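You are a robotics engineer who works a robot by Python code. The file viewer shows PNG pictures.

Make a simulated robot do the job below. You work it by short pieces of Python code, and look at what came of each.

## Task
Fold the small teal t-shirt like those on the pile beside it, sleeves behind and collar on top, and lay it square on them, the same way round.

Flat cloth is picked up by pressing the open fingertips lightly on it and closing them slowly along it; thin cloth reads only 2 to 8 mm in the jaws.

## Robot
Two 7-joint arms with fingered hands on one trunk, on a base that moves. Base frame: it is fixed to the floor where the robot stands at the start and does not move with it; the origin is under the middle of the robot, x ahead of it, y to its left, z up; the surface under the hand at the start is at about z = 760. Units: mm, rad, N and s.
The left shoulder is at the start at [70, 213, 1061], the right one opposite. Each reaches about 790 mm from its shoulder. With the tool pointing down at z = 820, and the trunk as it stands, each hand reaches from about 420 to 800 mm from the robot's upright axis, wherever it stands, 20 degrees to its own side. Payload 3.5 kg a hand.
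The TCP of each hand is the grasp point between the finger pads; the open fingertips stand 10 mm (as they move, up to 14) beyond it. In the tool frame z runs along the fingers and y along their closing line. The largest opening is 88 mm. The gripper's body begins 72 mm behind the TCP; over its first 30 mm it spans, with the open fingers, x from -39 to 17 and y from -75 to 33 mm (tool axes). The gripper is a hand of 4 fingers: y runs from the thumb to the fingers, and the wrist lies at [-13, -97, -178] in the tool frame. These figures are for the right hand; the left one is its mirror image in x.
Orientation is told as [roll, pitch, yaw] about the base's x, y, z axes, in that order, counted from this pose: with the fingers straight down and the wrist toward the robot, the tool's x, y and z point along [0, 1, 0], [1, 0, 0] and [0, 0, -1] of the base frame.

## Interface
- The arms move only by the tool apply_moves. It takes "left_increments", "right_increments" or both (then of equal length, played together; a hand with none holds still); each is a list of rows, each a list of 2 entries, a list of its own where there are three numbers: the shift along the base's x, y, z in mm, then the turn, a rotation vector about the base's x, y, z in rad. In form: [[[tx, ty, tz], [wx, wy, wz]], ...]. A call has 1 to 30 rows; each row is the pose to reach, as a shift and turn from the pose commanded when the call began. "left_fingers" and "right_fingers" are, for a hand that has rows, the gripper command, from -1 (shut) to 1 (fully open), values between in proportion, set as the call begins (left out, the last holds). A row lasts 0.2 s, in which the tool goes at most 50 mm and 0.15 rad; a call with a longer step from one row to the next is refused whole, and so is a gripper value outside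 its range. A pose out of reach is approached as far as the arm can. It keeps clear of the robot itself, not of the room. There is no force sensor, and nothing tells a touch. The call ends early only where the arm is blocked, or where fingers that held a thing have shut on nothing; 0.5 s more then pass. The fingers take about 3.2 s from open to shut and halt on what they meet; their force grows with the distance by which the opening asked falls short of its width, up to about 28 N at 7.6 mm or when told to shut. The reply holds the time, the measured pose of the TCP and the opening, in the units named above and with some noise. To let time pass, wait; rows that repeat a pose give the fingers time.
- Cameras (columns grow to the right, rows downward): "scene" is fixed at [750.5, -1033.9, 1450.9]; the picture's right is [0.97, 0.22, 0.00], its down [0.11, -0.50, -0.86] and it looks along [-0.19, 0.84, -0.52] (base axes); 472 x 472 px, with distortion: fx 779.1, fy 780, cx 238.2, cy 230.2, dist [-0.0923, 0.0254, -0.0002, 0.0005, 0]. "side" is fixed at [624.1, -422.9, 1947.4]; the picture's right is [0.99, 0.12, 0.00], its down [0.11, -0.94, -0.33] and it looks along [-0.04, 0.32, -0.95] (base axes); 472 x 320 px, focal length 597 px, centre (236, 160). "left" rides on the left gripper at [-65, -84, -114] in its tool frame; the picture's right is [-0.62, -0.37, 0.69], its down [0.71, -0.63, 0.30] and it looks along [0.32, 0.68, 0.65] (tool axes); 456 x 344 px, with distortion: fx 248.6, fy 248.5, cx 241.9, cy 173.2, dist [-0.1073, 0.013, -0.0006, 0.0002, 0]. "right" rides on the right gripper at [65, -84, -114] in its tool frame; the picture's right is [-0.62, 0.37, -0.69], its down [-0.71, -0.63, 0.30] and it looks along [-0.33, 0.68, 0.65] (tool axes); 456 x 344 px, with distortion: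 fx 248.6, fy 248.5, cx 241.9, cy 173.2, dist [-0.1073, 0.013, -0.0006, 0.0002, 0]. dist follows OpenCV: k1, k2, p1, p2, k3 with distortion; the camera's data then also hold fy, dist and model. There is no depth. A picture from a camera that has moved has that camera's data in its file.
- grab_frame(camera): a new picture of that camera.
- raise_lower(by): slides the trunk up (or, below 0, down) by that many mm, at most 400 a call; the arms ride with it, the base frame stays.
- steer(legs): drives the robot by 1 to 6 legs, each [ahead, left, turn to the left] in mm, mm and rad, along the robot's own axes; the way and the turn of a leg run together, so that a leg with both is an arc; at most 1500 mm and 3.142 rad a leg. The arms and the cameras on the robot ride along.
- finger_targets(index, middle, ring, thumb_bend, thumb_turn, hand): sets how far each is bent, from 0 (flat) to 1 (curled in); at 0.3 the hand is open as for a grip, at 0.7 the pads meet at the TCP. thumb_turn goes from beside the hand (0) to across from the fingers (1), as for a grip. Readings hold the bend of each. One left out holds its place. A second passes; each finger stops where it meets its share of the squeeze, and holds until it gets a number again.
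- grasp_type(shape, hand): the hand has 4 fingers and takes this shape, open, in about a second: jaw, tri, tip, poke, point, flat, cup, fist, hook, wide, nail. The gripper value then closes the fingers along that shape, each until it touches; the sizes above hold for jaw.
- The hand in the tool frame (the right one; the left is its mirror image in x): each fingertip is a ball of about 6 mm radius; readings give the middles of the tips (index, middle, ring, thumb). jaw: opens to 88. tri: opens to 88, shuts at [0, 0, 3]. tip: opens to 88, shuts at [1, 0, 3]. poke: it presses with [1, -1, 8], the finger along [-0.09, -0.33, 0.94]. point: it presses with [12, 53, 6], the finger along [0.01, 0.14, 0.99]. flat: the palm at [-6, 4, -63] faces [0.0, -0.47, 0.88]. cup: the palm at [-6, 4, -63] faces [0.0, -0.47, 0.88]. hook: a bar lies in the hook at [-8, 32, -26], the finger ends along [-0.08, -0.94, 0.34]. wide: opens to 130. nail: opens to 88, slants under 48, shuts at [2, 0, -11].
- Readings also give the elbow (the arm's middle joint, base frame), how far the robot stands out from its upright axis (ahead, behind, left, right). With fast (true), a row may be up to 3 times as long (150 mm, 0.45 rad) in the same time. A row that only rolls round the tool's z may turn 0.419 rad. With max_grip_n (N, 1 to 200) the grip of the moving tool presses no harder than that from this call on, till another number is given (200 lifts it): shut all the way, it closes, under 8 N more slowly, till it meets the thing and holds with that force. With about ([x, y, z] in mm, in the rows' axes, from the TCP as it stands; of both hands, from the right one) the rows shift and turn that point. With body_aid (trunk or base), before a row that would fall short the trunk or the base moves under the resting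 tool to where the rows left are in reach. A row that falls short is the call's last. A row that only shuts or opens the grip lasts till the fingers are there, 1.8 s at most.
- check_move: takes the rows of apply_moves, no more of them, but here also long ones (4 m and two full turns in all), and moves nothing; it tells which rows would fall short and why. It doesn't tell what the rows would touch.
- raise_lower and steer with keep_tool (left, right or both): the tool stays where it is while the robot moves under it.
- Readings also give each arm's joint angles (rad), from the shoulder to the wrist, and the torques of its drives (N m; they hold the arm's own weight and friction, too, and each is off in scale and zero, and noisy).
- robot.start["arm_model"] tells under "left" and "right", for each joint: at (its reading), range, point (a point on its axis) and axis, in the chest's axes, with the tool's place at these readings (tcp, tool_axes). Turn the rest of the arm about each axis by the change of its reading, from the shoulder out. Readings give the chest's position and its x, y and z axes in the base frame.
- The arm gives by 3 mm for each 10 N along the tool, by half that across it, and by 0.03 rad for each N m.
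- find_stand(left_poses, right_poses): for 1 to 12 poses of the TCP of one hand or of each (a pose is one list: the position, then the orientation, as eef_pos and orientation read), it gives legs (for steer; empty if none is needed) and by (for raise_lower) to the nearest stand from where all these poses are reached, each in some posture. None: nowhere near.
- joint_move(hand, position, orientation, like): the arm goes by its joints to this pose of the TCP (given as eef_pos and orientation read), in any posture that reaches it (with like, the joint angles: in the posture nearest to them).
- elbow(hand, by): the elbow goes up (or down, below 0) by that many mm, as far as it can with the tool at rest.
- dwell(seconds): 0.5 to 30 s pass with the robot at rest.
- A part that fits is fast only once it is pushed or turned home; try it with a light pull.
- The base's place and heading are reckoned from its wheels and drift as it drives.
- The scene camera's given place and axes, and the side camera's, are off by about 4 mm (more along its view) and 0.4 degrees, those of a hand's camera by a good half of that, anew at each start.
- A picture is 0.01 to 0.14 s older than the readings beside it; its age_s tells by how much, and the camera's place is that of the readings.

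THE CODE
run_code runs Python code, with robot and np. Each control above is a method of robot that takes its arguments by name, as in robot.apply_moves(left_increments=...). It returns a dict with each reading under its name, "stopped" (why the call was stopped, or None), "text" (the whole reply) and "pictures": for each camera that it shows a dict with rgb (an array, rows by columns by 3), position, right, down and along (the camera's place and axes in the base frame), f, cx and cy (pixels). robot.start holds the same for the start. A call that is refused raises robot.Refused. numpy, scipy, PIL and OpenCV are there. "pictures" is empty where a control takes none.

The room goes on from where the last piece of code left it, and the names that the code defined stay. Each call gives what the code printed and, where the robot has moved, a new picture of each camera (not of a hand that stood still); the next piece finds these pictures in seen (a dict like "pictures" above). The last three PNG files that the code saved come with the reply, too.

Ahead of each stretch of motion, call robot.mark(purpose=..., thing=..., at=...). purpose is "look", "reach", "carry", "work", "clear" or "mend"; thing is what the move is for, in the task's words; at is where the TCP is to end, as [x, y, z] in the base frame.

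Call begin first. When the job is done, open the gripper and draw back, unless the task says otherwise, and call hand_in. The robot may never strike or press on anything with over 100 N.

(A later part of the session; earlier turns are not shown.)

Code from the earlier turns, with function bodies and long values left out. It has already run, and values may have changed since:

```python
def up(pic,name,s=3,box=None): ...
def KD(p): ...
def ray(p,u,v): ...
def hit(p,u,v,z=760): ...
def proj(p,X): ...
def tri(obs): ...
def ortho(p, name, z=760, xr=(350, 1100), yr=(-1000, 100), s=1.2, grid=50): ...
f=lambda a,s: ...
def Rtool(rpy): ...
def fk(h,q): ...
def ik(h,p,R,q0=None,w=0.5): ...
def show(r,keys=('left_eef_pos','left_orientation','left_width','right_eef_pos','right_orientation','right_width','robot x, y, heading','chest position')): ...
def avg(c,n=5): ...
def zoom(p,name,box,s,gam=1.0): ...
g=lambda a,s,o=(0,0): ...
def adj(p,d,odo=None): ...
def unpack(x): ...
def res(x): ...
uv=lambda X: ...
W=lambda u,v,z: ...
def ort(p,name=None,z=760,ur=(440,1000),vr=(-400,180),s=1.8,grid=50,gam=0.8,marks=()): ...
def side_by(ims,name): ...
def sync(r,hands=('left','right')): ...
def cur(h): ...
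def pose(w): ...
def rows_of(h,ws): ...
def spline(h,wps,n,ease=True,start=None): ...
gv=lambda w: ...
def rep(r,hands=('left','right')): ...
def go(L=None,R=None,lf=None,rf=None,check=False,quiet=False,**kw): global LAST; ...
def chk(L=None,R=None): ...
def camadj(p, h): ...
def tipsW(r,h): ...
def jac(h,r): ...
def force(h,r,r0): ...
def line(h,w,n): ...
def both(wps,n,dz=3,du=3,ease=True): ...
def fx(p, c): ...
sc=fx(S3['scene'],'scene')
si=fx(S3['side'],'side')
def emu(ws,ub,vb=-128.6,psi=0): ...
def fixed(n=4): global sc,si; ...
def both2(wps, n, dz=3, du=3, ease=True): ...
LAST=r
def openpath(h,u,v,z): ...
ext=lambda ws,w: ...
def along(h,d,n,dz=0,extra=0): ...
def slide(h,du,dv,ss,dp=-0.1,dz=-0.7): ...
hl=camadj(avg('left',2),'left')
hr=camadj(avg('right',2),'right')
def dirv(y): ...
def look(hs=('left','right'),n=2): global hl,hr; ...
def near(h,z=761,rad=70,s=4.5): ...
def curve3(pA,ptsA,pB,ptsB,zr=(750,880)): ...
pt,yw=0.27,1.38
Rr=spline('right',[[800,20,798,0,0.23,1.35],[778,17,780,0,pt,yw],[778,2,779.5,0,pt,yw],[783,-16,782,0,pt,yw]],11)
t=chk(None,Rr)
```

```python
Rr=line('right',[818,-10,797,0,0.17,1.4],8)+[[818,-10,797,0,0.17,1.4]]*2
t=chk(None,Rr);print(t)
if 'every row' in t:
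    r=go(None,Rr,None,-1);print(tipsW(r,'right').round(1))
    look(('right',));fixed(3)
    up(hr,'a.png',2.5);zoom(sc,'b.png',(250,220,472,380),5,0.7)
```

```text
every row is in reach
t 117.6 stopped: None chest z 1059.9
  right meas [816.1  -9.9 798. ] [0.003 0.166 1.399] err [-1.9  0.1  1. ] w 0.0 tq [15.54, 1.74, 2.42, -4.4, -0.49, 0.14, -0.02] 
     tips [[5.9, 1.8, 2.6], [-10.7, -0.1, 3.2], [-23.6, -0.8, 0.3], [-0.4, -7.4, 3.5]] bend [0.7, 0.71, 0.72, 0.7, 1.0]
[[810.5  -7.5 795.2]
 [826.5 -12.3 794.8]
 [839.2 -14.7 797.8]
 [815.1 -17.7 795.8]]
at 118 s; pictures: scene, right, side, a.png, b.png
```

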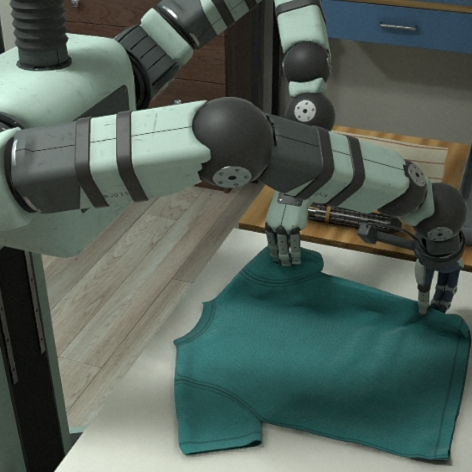

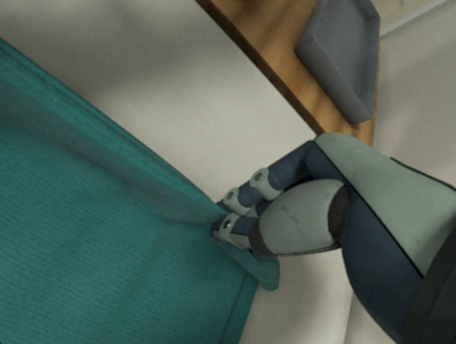

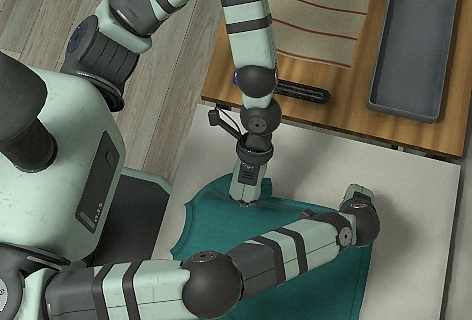

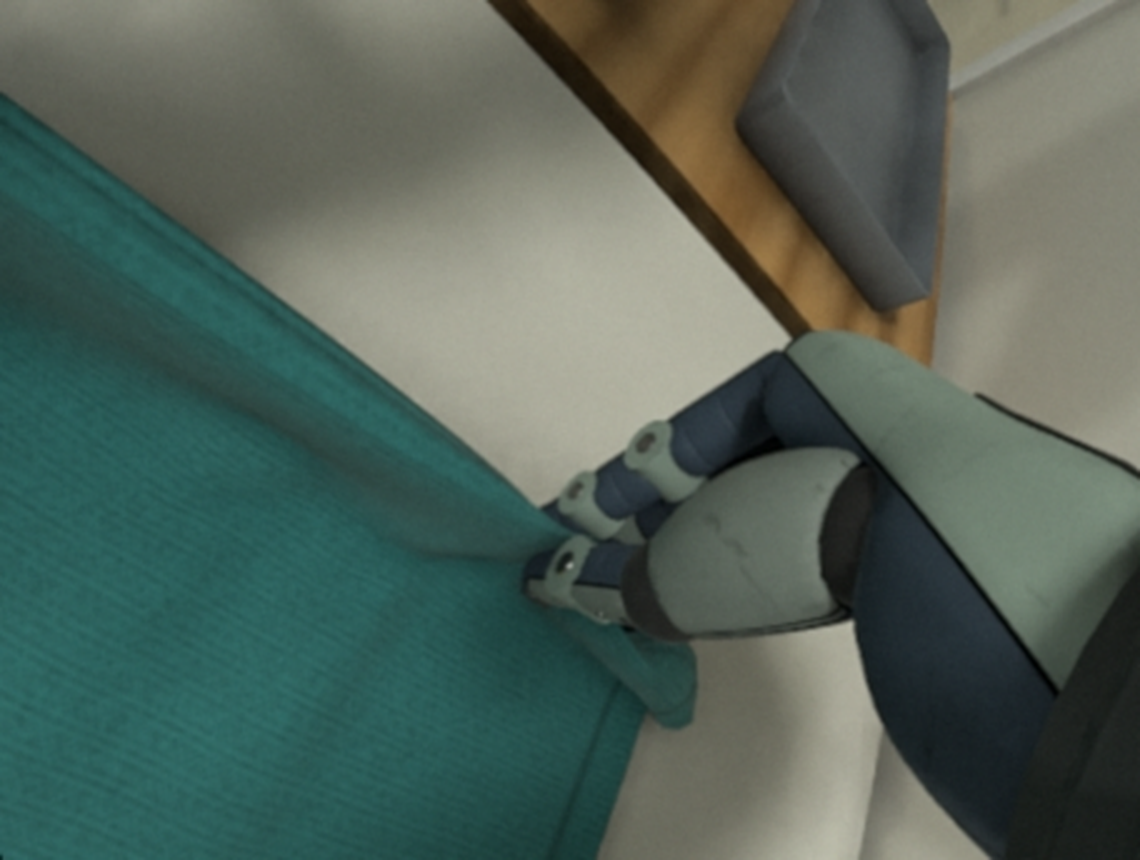

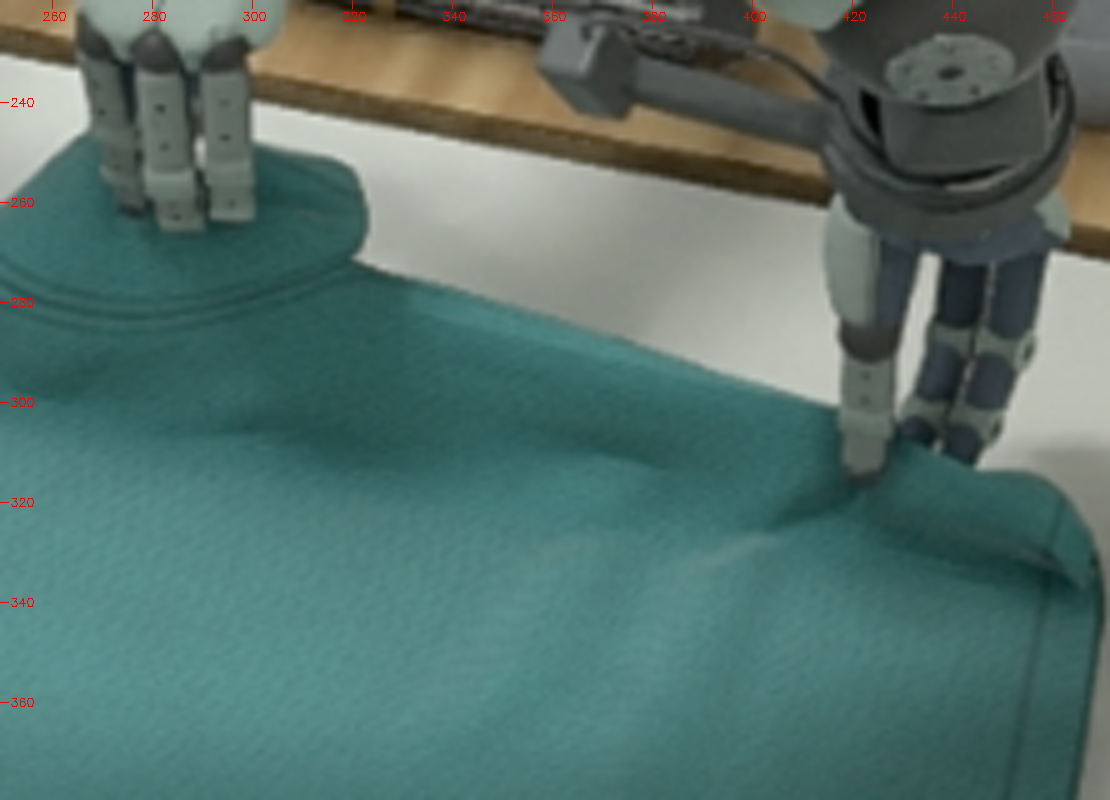

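```python
robot.mark(purpose='work',thing='left side of the teal t-shirt (fold it in)',at=W(826,-76,784).round().tolist())
n=12
L=spline('left',[[608,-42,845,0,0.1,-1.56],[608,-66,826,0,0.2,-1.58],[608,-82,792,0,0.3,-1.6]],n)
Rr=spline('right',[[824,-26,816,0,0.08,1.42],[827,-46,822,0,-0.03,1.45],[827,-66,810,0,-0.15,1.48],[827,-75,793,0,-0.25,1.5]],n)
t=chk(L,Rr);print(t)
if 'every row' in t:
    r=go(L,Rr)
    look();fixed(3)
    side_by([ort(si,z=766,ur=(460,960),vr=(-300,160),s=1.45),ort(sc,z=761,ur=(460,960),vr=(-400,60),s=1.45)],'a.png')
    zoom(sc,'b.png',(170,220,472,420),4,0.7);side_by([zoom(hl,None,(100,0,456,344),1.9,0.7),zoom(hr,None,(0,0,356,344),1.9,0.7)],'c.png')
```

```text
every row is in reach
t 121.3 stopped: None chest z 1060.1
  left meas [606.1 -81.5 793.5] [-0.002  0.292 -1.598] err [-1.9  0.5  1.5] w 0.0 tq [11.26, 0.72, 2.81, -1.16, -0.78, -0.03, 0.02] 
     tips [[-6.5, -1.2, 1.3], [9.5, 0.7, 3.8], [23.1, -0.9, 0.6], [1.0, -11.0, 3.4]] bend [0.71, 0.71, 0.72, 0.68, 1.0]
  right meas [824.7 -75.  794.1] [ 0.    -0.25   1.504] err [-2.3 -0.   1.1] w 0.0 tq [16.76, 0.31, 4.1, -3.47, -0.98, 0.24, -0.05] 
     tips [[5.9, 1.8, 2.6], [-9.3, 0.1, 3.1], [-23.6, -0.8, 0.3], [0.1, -6.3, 2.9]] bend [0.7, 0.71, 0.72, 0.7, 1.0]
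at 121 s; pictures: scene, right, left, side, a.png, b.png, c.png
```

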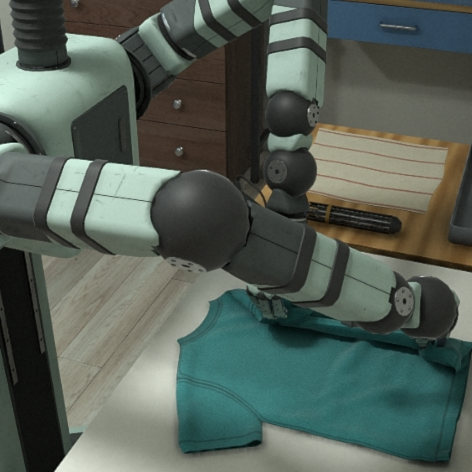

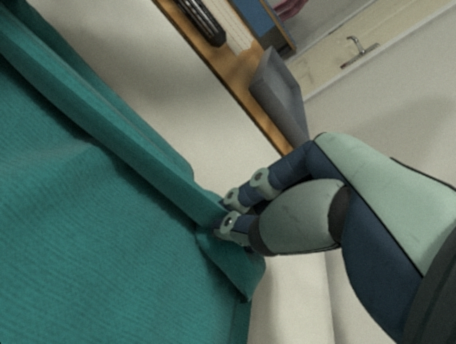

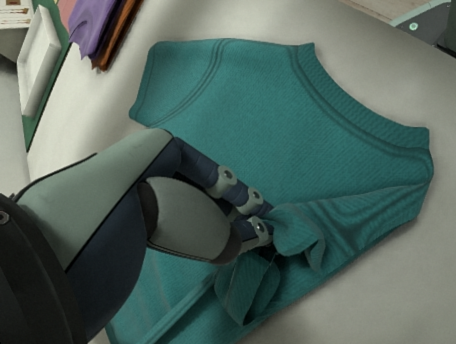

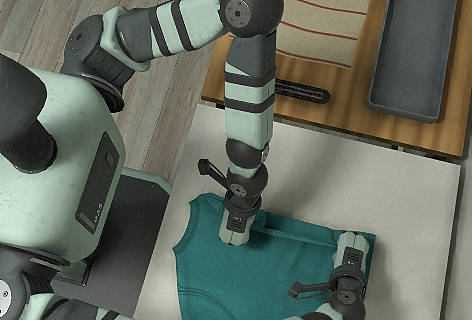

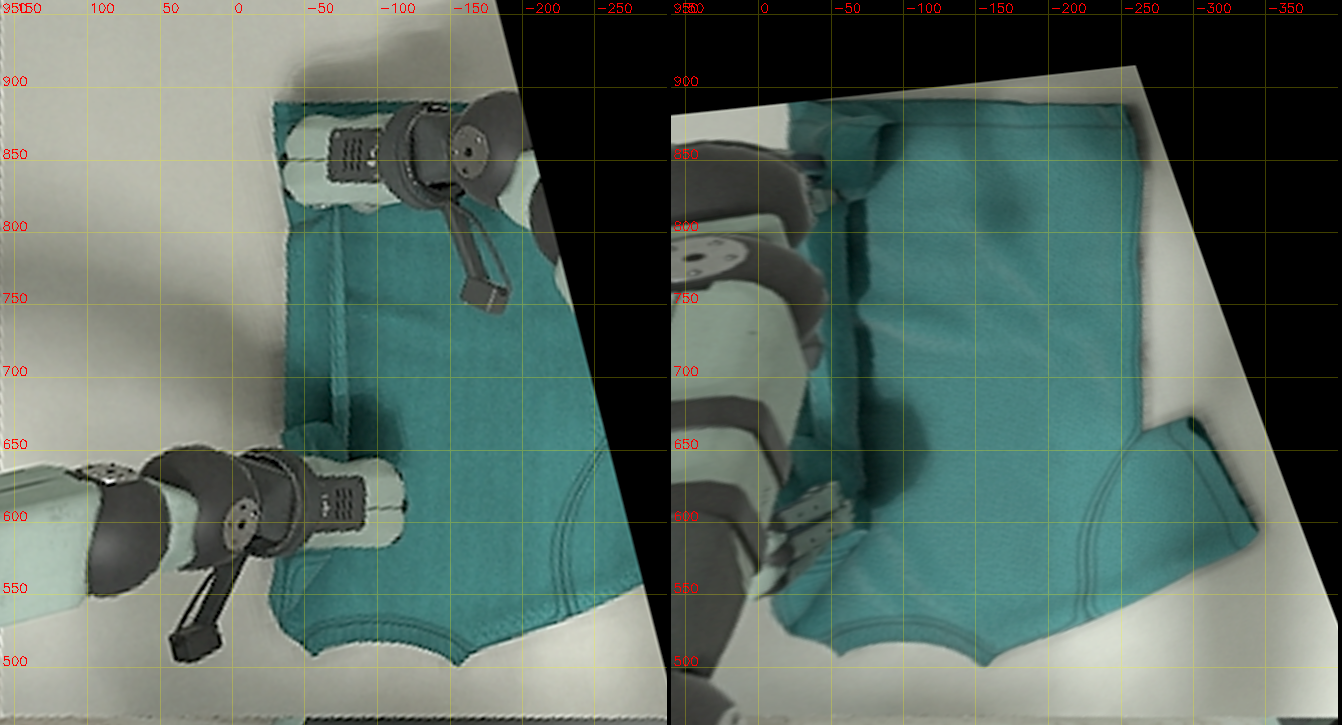

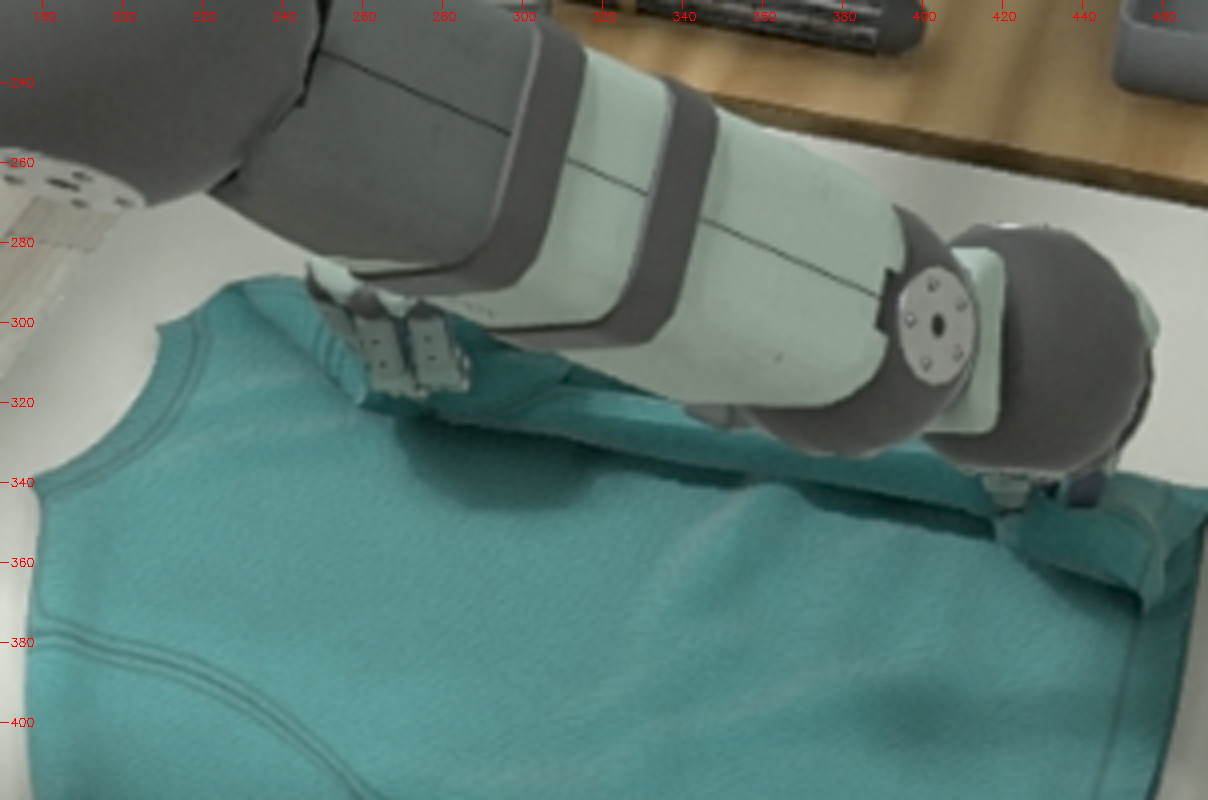

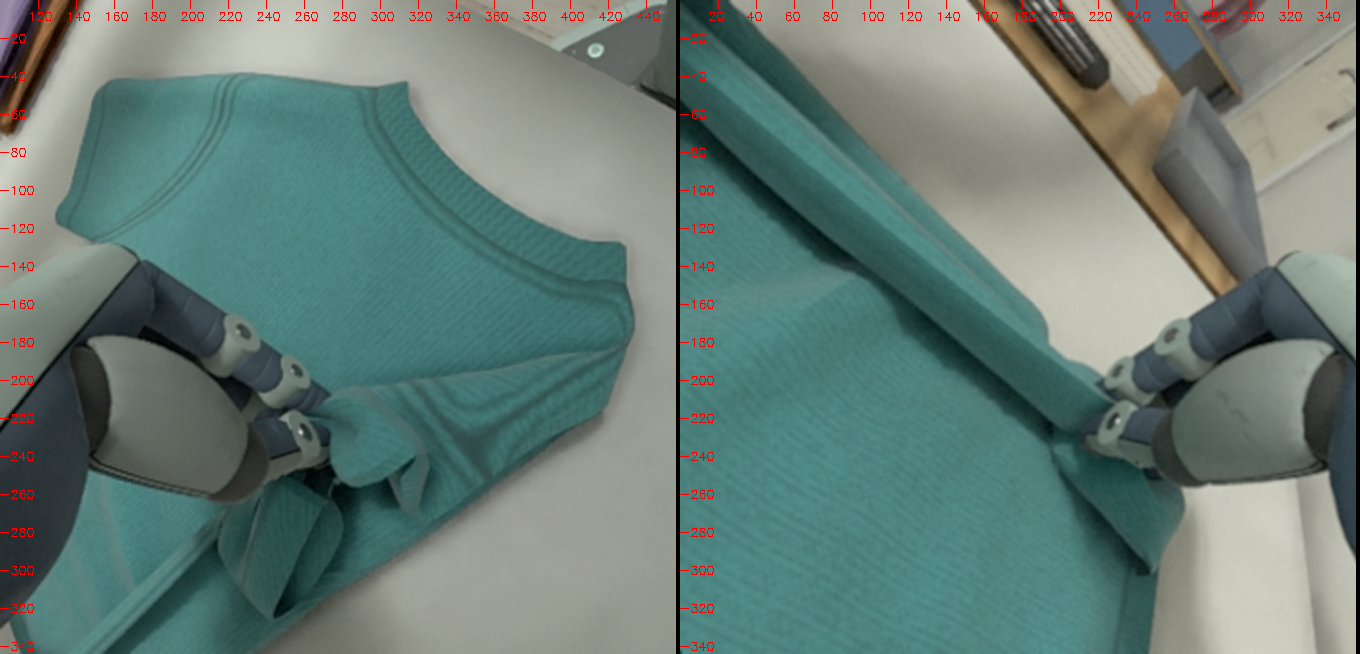

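```python
r=go(spline('left',[[608,-83,781,0,0.3,-1.6]],3),spline('right',[[828,-77,782,0,-0.3,1.5]],3),quiet=True)
L=[[608,-83+d*0.55,781+z,0,0.3-d*0.008,-1.6] for d,z in ((0,0),(3,1),(8,3),(14,6),(22,11),(32,17),(44,22),(55,25),(62,26))]
r=go(L,None,gv(56));print(tipsW(r,'left').round(1))
look();fixed(3)
side_by([ort(si,z=768,ur=(480,760),vr=(-200,20),s=2.8,grid=20),ort(hl,z=770,ur=(480,760),vr=(-200,20),s=2.8,grid=20)],'a.png')
zoom(sc,'b.png',(200,250,380,380),6,0.7);zoom(hl,'c.png',(130,100,456,344),3.6,0.7);
```

```text
t 129.9 stopped: None chest z 1061.2
  left meas [605.4 -48.  808.3] [-0.002 -0.197 -1.601] err [-2.6  0.9  1.3] w 55.2 tq [11.14, -2.59, 3.84, -0.38, -1.2, 0.07, 0.01] 
     tips [[-4.7, 34.9, 3.2], [10.3, 34.0, 3.1], [23.3, 34.1, -0.2], [0.5, -33.5, 1.8]] bend [0.44, 0.44, 0.45, 0.45, 1.0]
[[599.6 -82.7 812. ]
 [614.7 -82.3 811.9]
 [627.7 -82.1 815.1]
 [606.9 -15.6 800. ]]
at 130 s; pictures: scene, right, left, side, a.png, b.png, c.png
```

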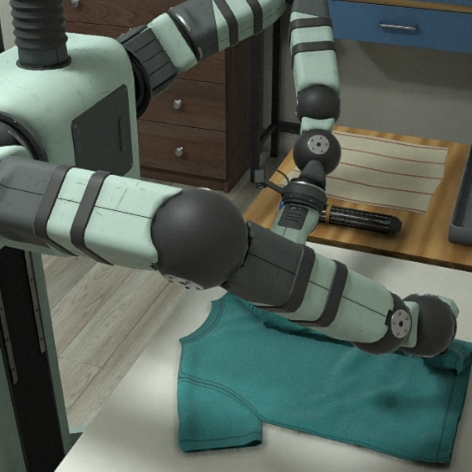

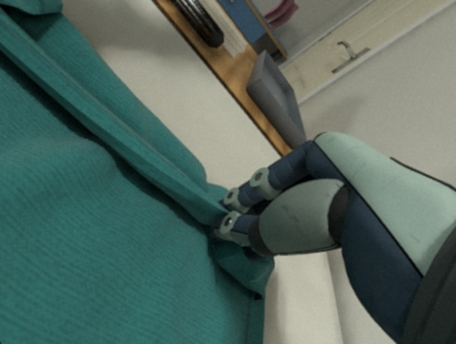

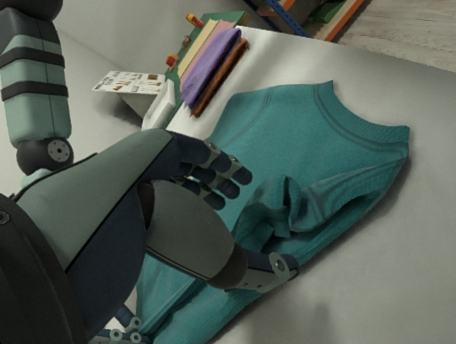

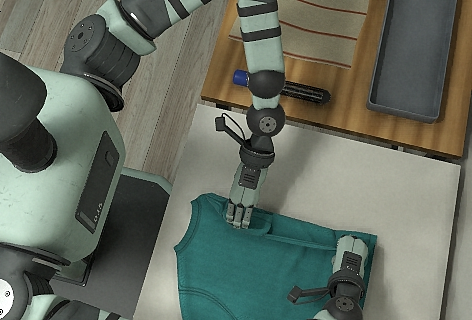

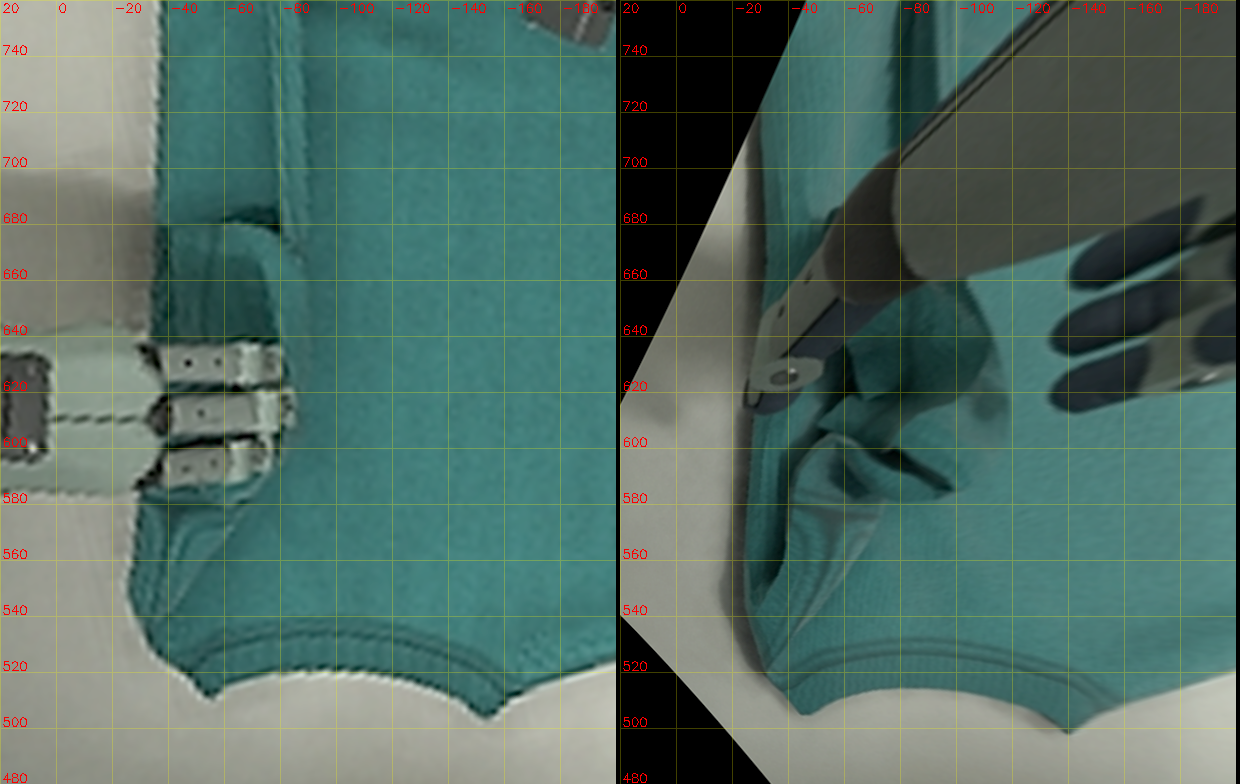

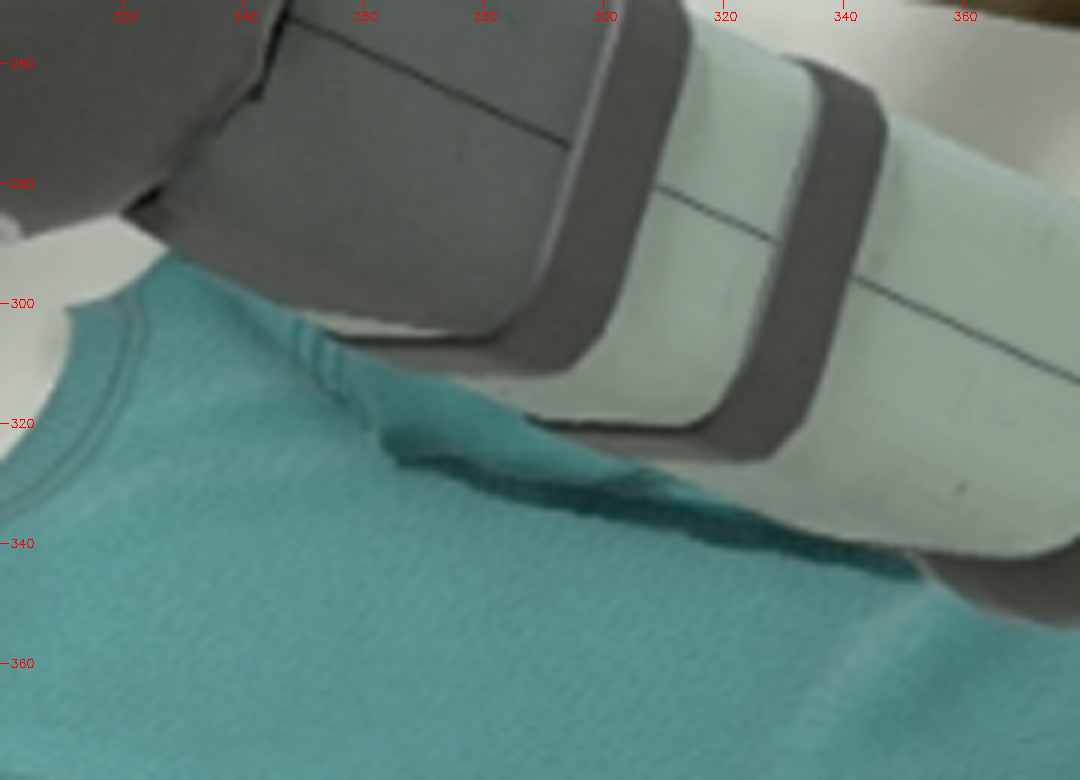

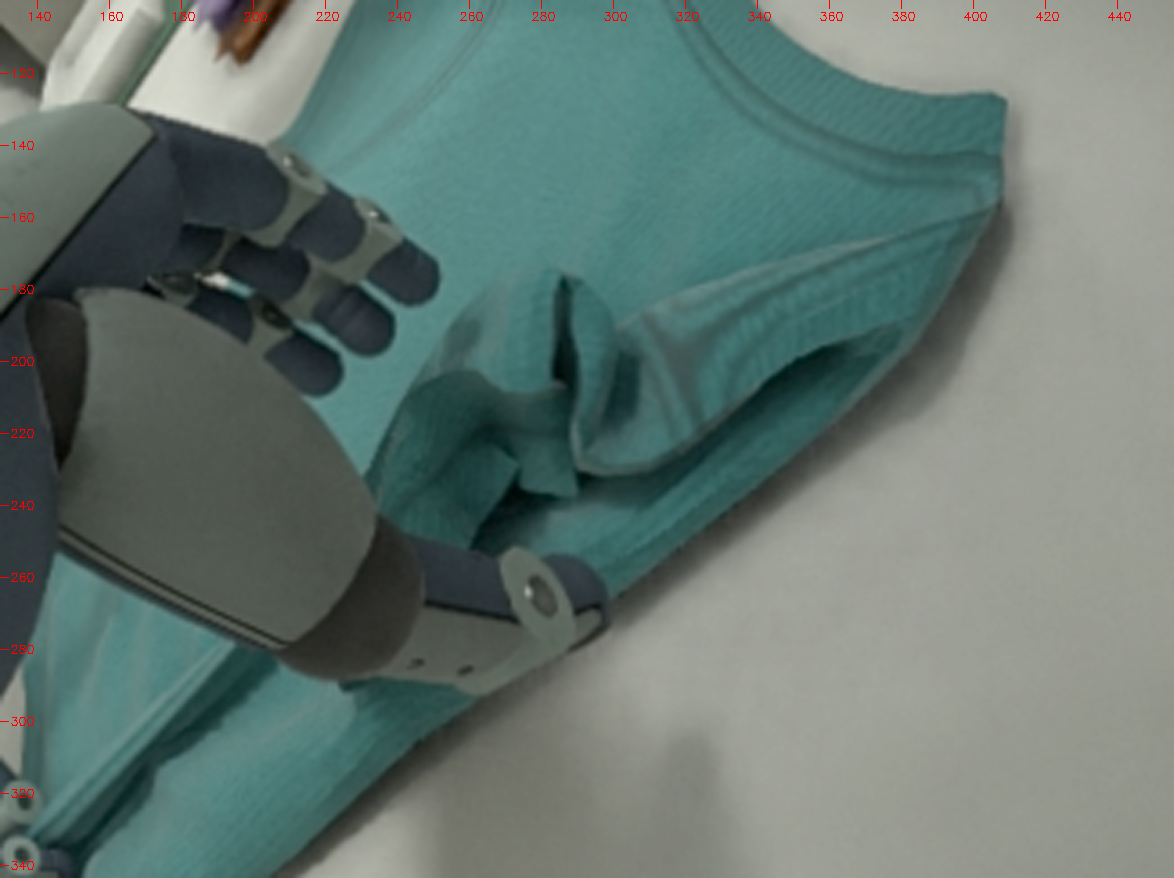

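```python
def tipoff(h,pt,yw,tip): return (Rtool([0,pt,yw])@np.array(tip,float))
def bytip(h,tip,pts):
    # pts: u,v,z of the tip's centre, pitch, yaw
    return [list(np.array(p[:3])-tipoff(h,p[3],p[4],tip))+[0,p[3],p[4]] for p in pts]
th=[0,-38.5,2]
wp=bytip('left',th,[[618,-20,786,-0.3,-1.6],[620,-36,780,-0.3,-1.6],[621,-70,777,-0.3,-1.6],[621,-115,776,-0.3,-1.6]])
wp2=bytip('left',th,[[620,-195,774,-0.3,-1.6]])
L=spline('left',wp,12)
t=chk(list(L)+wp2);print(t)
if 'every row' in t:
    robot.mark(purpose='work',thing='left sleeve of the teal t-shirt (smooth it flat)',at=W(*wp2[0][:3]).round().tolist())
    r=go(L,None,gv(65));print(tipsW(r,'left').round(1))
    look();fixed(3)
    side_by([ort(si,z=768,ur=(480,760),vr=(-220,0),s=2.8,grid=20),ort(hl,z=770,ur=(480,760),vr=(-220,0),s=2.8,grid=20)],'a.png')
    zoom(hl,'c.png',(130,60,456,344),3.4,0.7);zoom(hr,'b.png',(0,0,300,300),2.5,0.7)
```

```text
every row is in reach
t 132.8 stopped: None chest z 1059.2
  left meas [ 618.3 -151.8  790.6] [-0.002 -0.3   -1.601] err [-1.7 -0.7  1.3] w 63.8 tq [12.7, 0.88, 4.17, -0.21, -1.36, -0.02, -0.02] 
     tips [[-5.1, 38.2, 2.5], [10.3, 38.4, 2.2], [23.1, 39.0, -0.2], [0.5, -39.2, 2.5]] bend [0.41, 0.41, 0.4, 0.41, 0.99]
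[[ 612.  -188.9  799.5]
 [ 627.4 -189.5  799.8]
 [ 640.2 -189.7  802.3]
 [ 619.9 -115.2  776.6]]
at 133 s; pictures: scene, left, side, a.png, c.png, b.png
```

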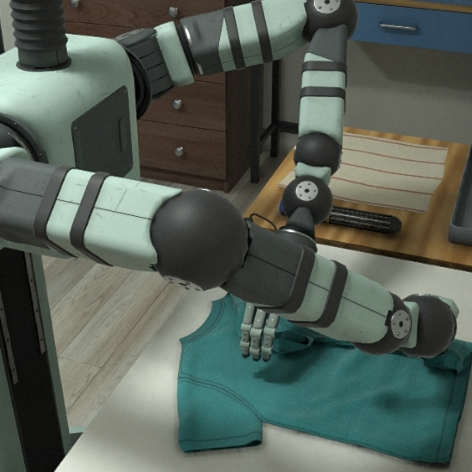

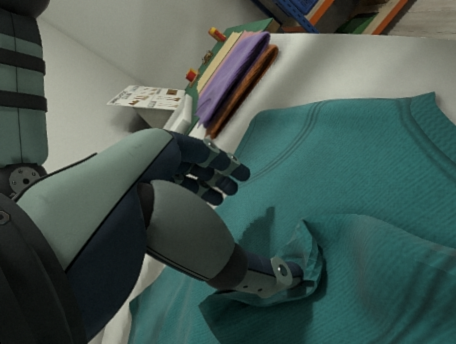

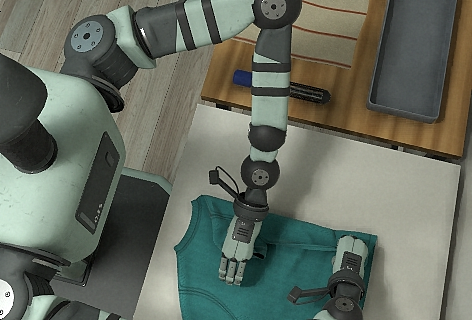

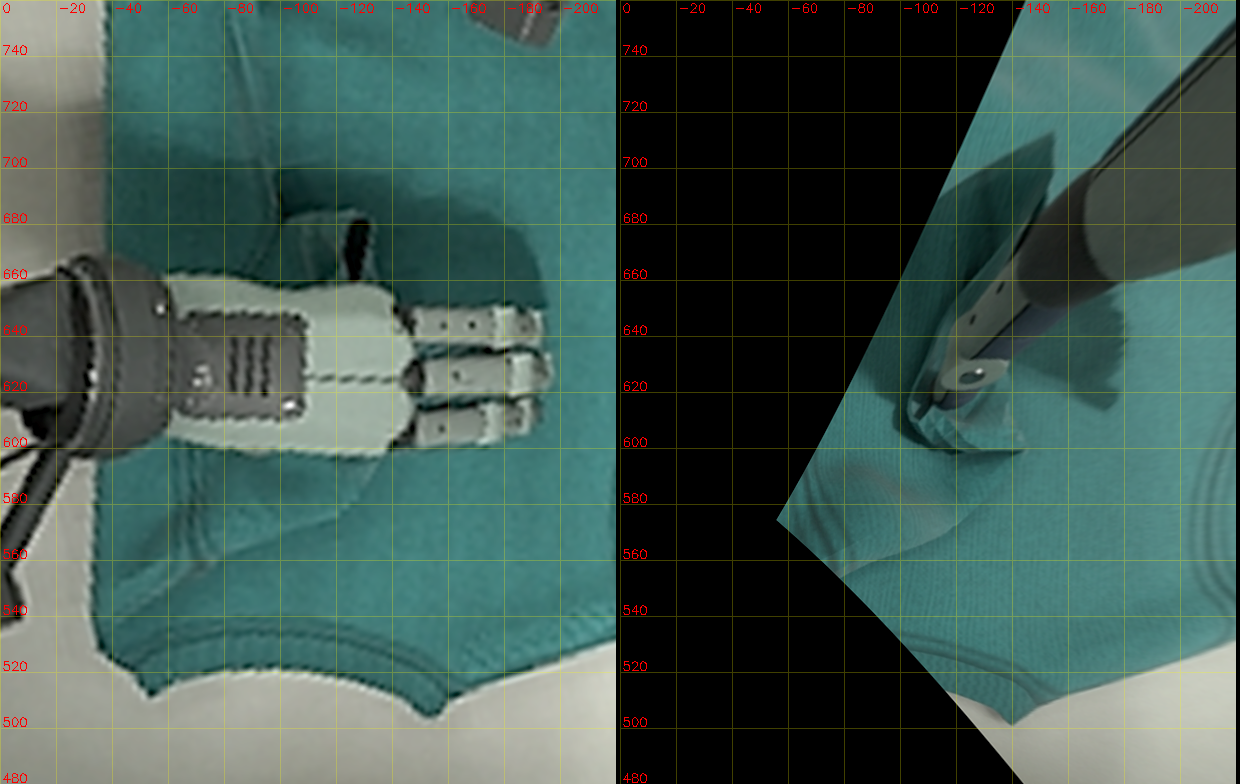

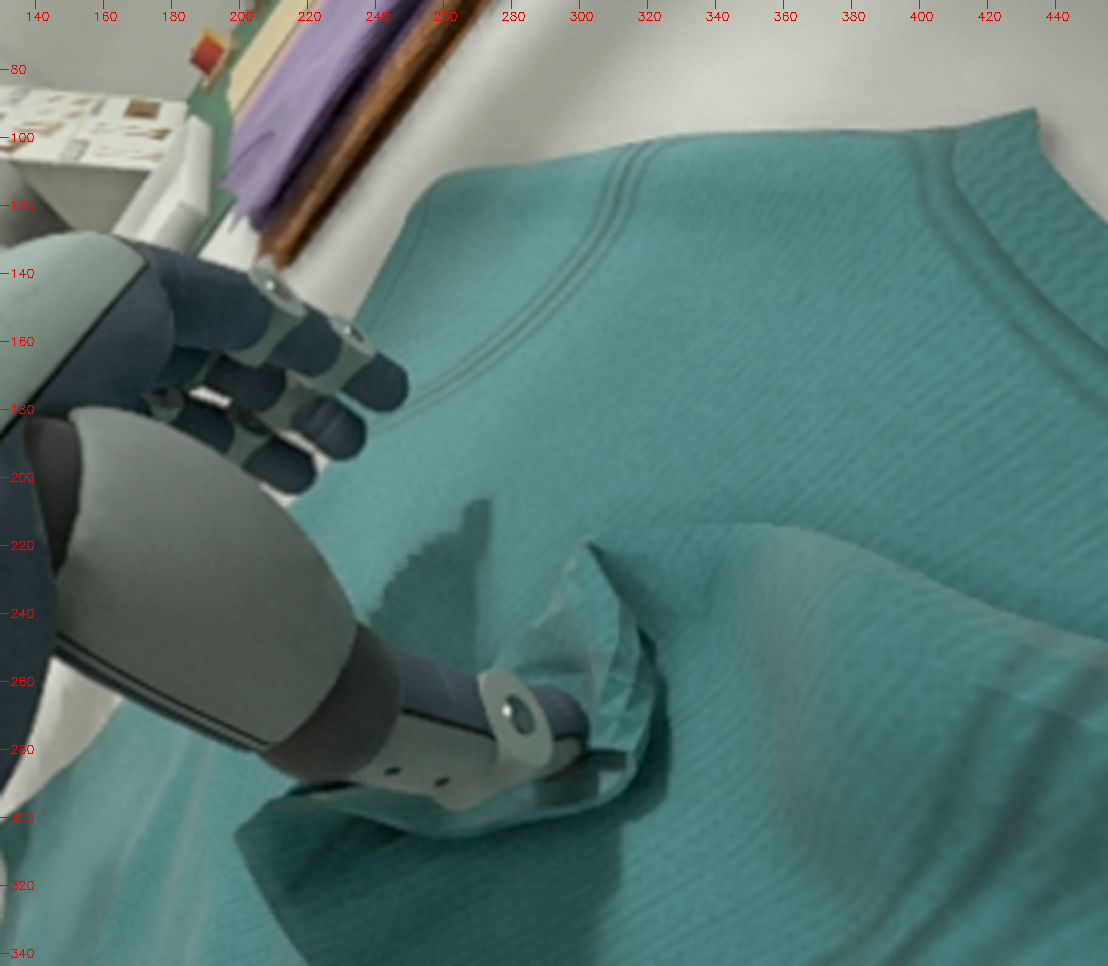

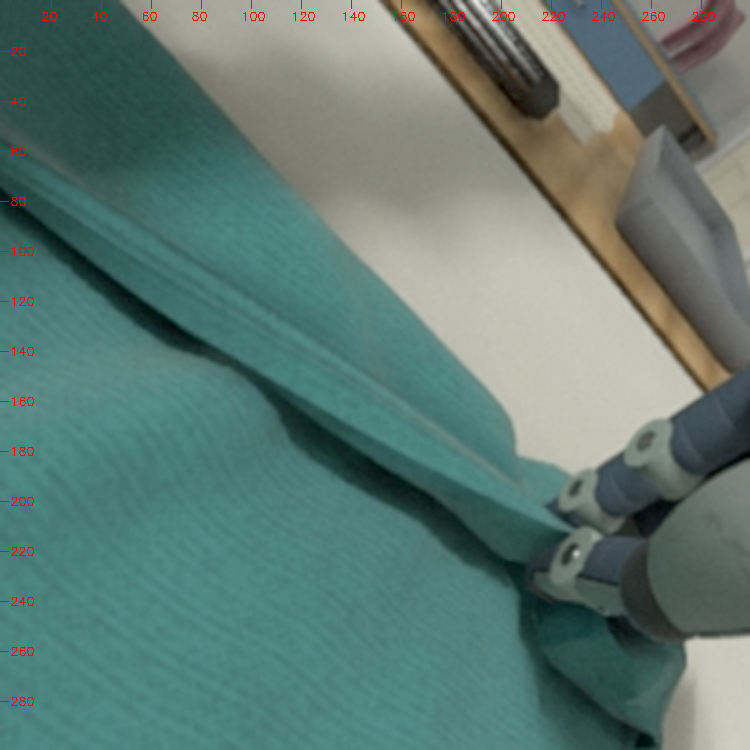

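```python
wp=bytip('left',th,[[617,-140,775,-0.3,-1.6],[610,-168,773,-0.3,-1.6]])
r=go(spline('left',wp,7),None);print(tipsW(r,'left').round(1))
look(('left',));fixed(3)
side_by([ort(si,z=768,ur=(480,760),vr=(-220,0),s=2.8,grid=20),ort(sc,z=768,ur=(480,760),vr=(-260,-40),s=2.8,grid=20)],'a.png')
zoom(hl,'c.png',(130,60,456,344),3.4,0.7);
```

```text
t 134.8 stopped: None chest z 1059.2
  left meas [ 606.9 -204.2  787.7] [-0.002 -0.298 -1.601] err [-2.1 -0.   1.4] w 63.8 tq [12.42, 1.01, 4.4, -0.71, -1.37, -0.01, 0.02] 
     tips [[-5.1, 38.2, 2.5], [10.3, 38.4, 2.2], [23.1, 39.0, -0.2], [0.5, -39.2, 2.5]] bend [0.41, 0.41, 0.4, 0.41, 0.99]
[[ 600.6 -241.3  796.5]
 [ 616.  -241.9  796.9]
 [ 628.8 -242.1  799.3]
 [ 608.5 -167.5  773.8]]
at 135 s; pictures: scene, left, side, a.png, c.png
```

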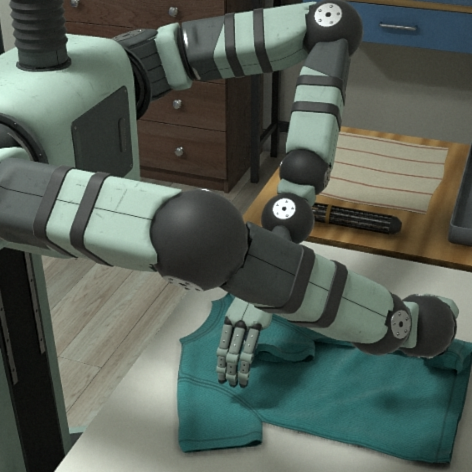

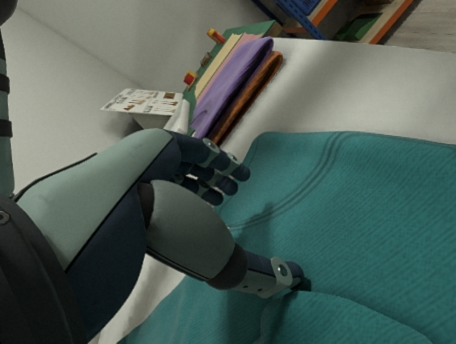

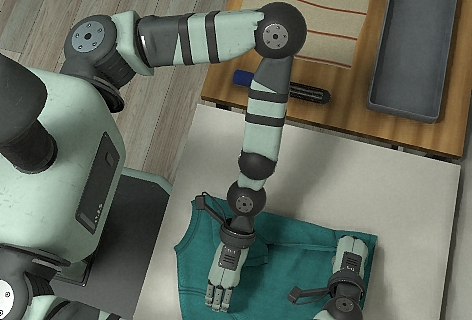

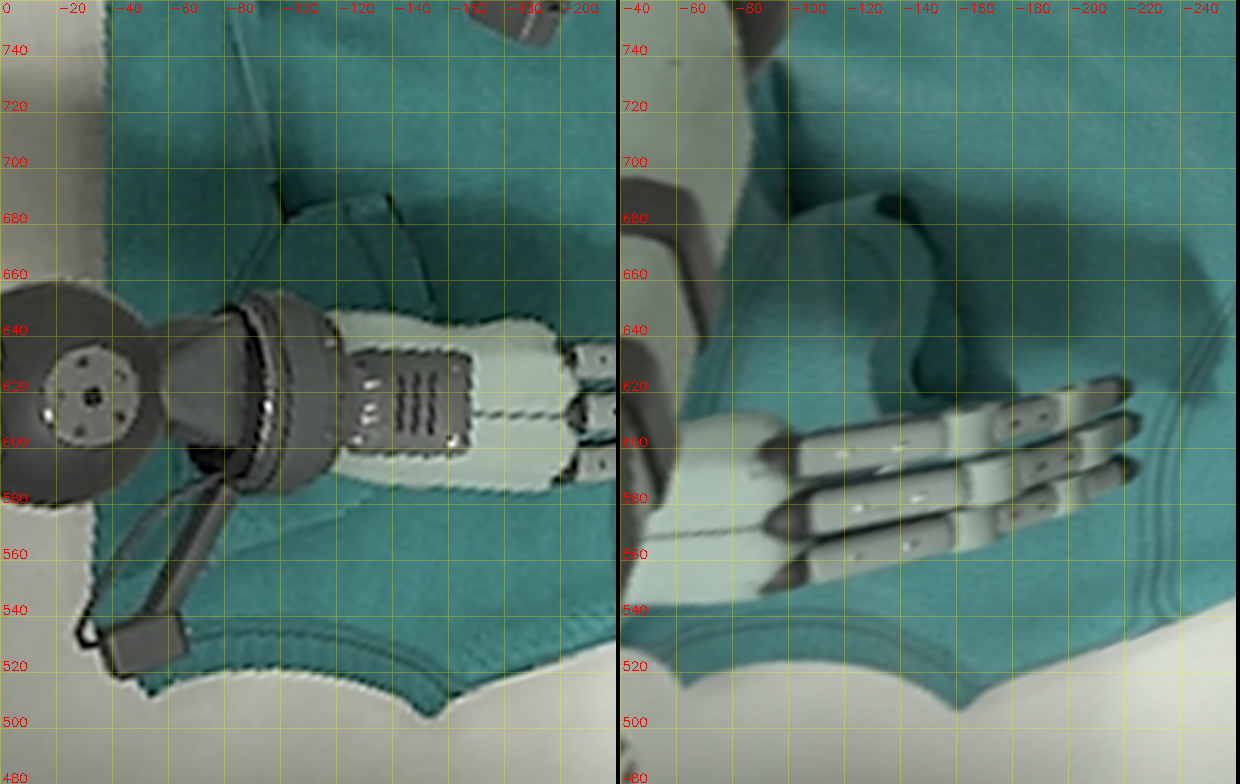

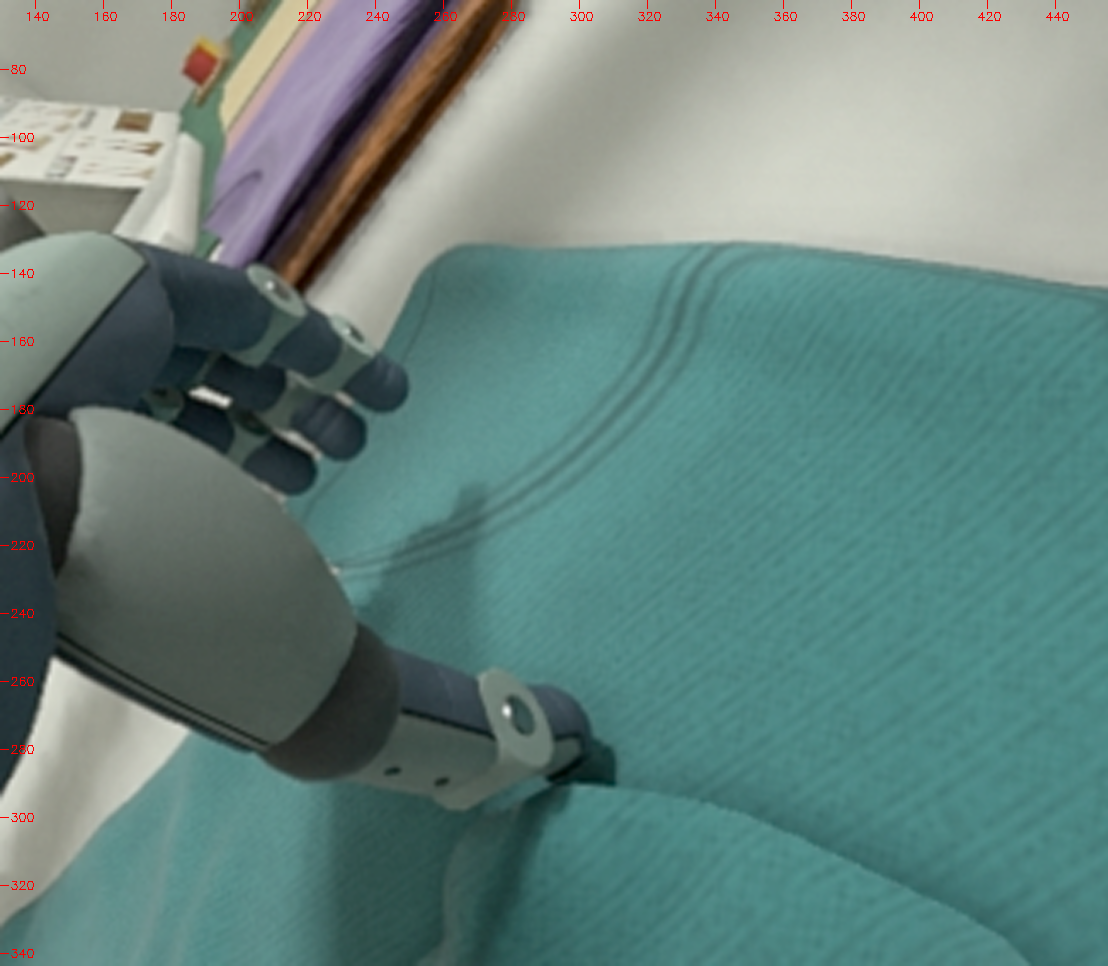

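```python
robot.mark(purpose='work',thing='left side of the teal t-shirt (smooth the edge)',at=W(870,-135,790).round().tolist())
wp=bytip('left',th,[[606,-186,775,-0.3,-1.6],[605,-190,800,-0.25,-1.58]])+[[615,-120,860,0,-0.1,-1.45],[640,20,880,0,0,-1.3]]
L=spline('left',wp,16)
mid=[-9,24,3]
Rr=[cur('right')+[0,-2,1,0,0.04,0],cur('right')+[0,-5,2,0,0.1,0],cur('right')+[0,-8,2,0,0.16,0]]
Rr+=list(spline('right',bytip('right',mid,[[840,-76,781,0.0,1.5],[852,-100,779,0.1,1.5],[866,-118,779,0.1,1.5],[872,-124,800,0.1,1.5],[866,-150,830,0.05,1.45]]),13,start=Rr[-1]))
t=chk(L,Rr);print(t)
if 'every row' in t:
    r=go(L,Rr,gv(44),gv(36));print(tipsW(r,'right').round(1))
    look();fixed(3)
    side_by([ort(si,z=767,ur=(480,920),vr=(-280,20),s=2.1,grid=20),ort(sc,z=767,ur=(480,920),vr=(-300,0),s=2.1,grid=20)],'a.png')
    up(hr,'b.png',2.5)
```

```text
every row is in reach
t 138.9 stopped: None chest z 1060.1
  left meas [637.5  20.3 880.3] [-0.004 -0.004 -1.305] err [-2.5  0.3  0.3] w 43.1 tq [9.17, -4.95, 4.09, -2.29, -1.04, 0.06, 0.01] 
     tips [[-4.9, 27.8, 2.8], [10.4, 26.7, 2.6], [22.8, 29.3, 0.3], [-0.1, -27.6, 2.6]] bend [0.5, 0.5, 0.5, 0.5, 1.0]
  right meas [ 852.1 -171.9  835.4] [-0.002  0.045  1.45 ] err [-2.1  0.6  1.2] w 36.7 tq [16.04, 0.74, 2.97, -4.08, -0.74, 0.08, -0.05] 
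     tips [[5.1, 24.7, 3.1], [-8.4, 24.2, 2.9], [-22.5, 23.2, 0.3], [-0.3, -25.0, 2.6]] bend [0.54, 0.53, 0.54, 0.53, 1.0]
[[ 850.  -147.   831.2]
 [ 863.4 -149.1  831.4]
 [ 877.3 -151.7  834.1]
 [ 849.4 -196.9  833.9]]
at 139 s; pictures: scene, right, left, side, a.png, b.png
```

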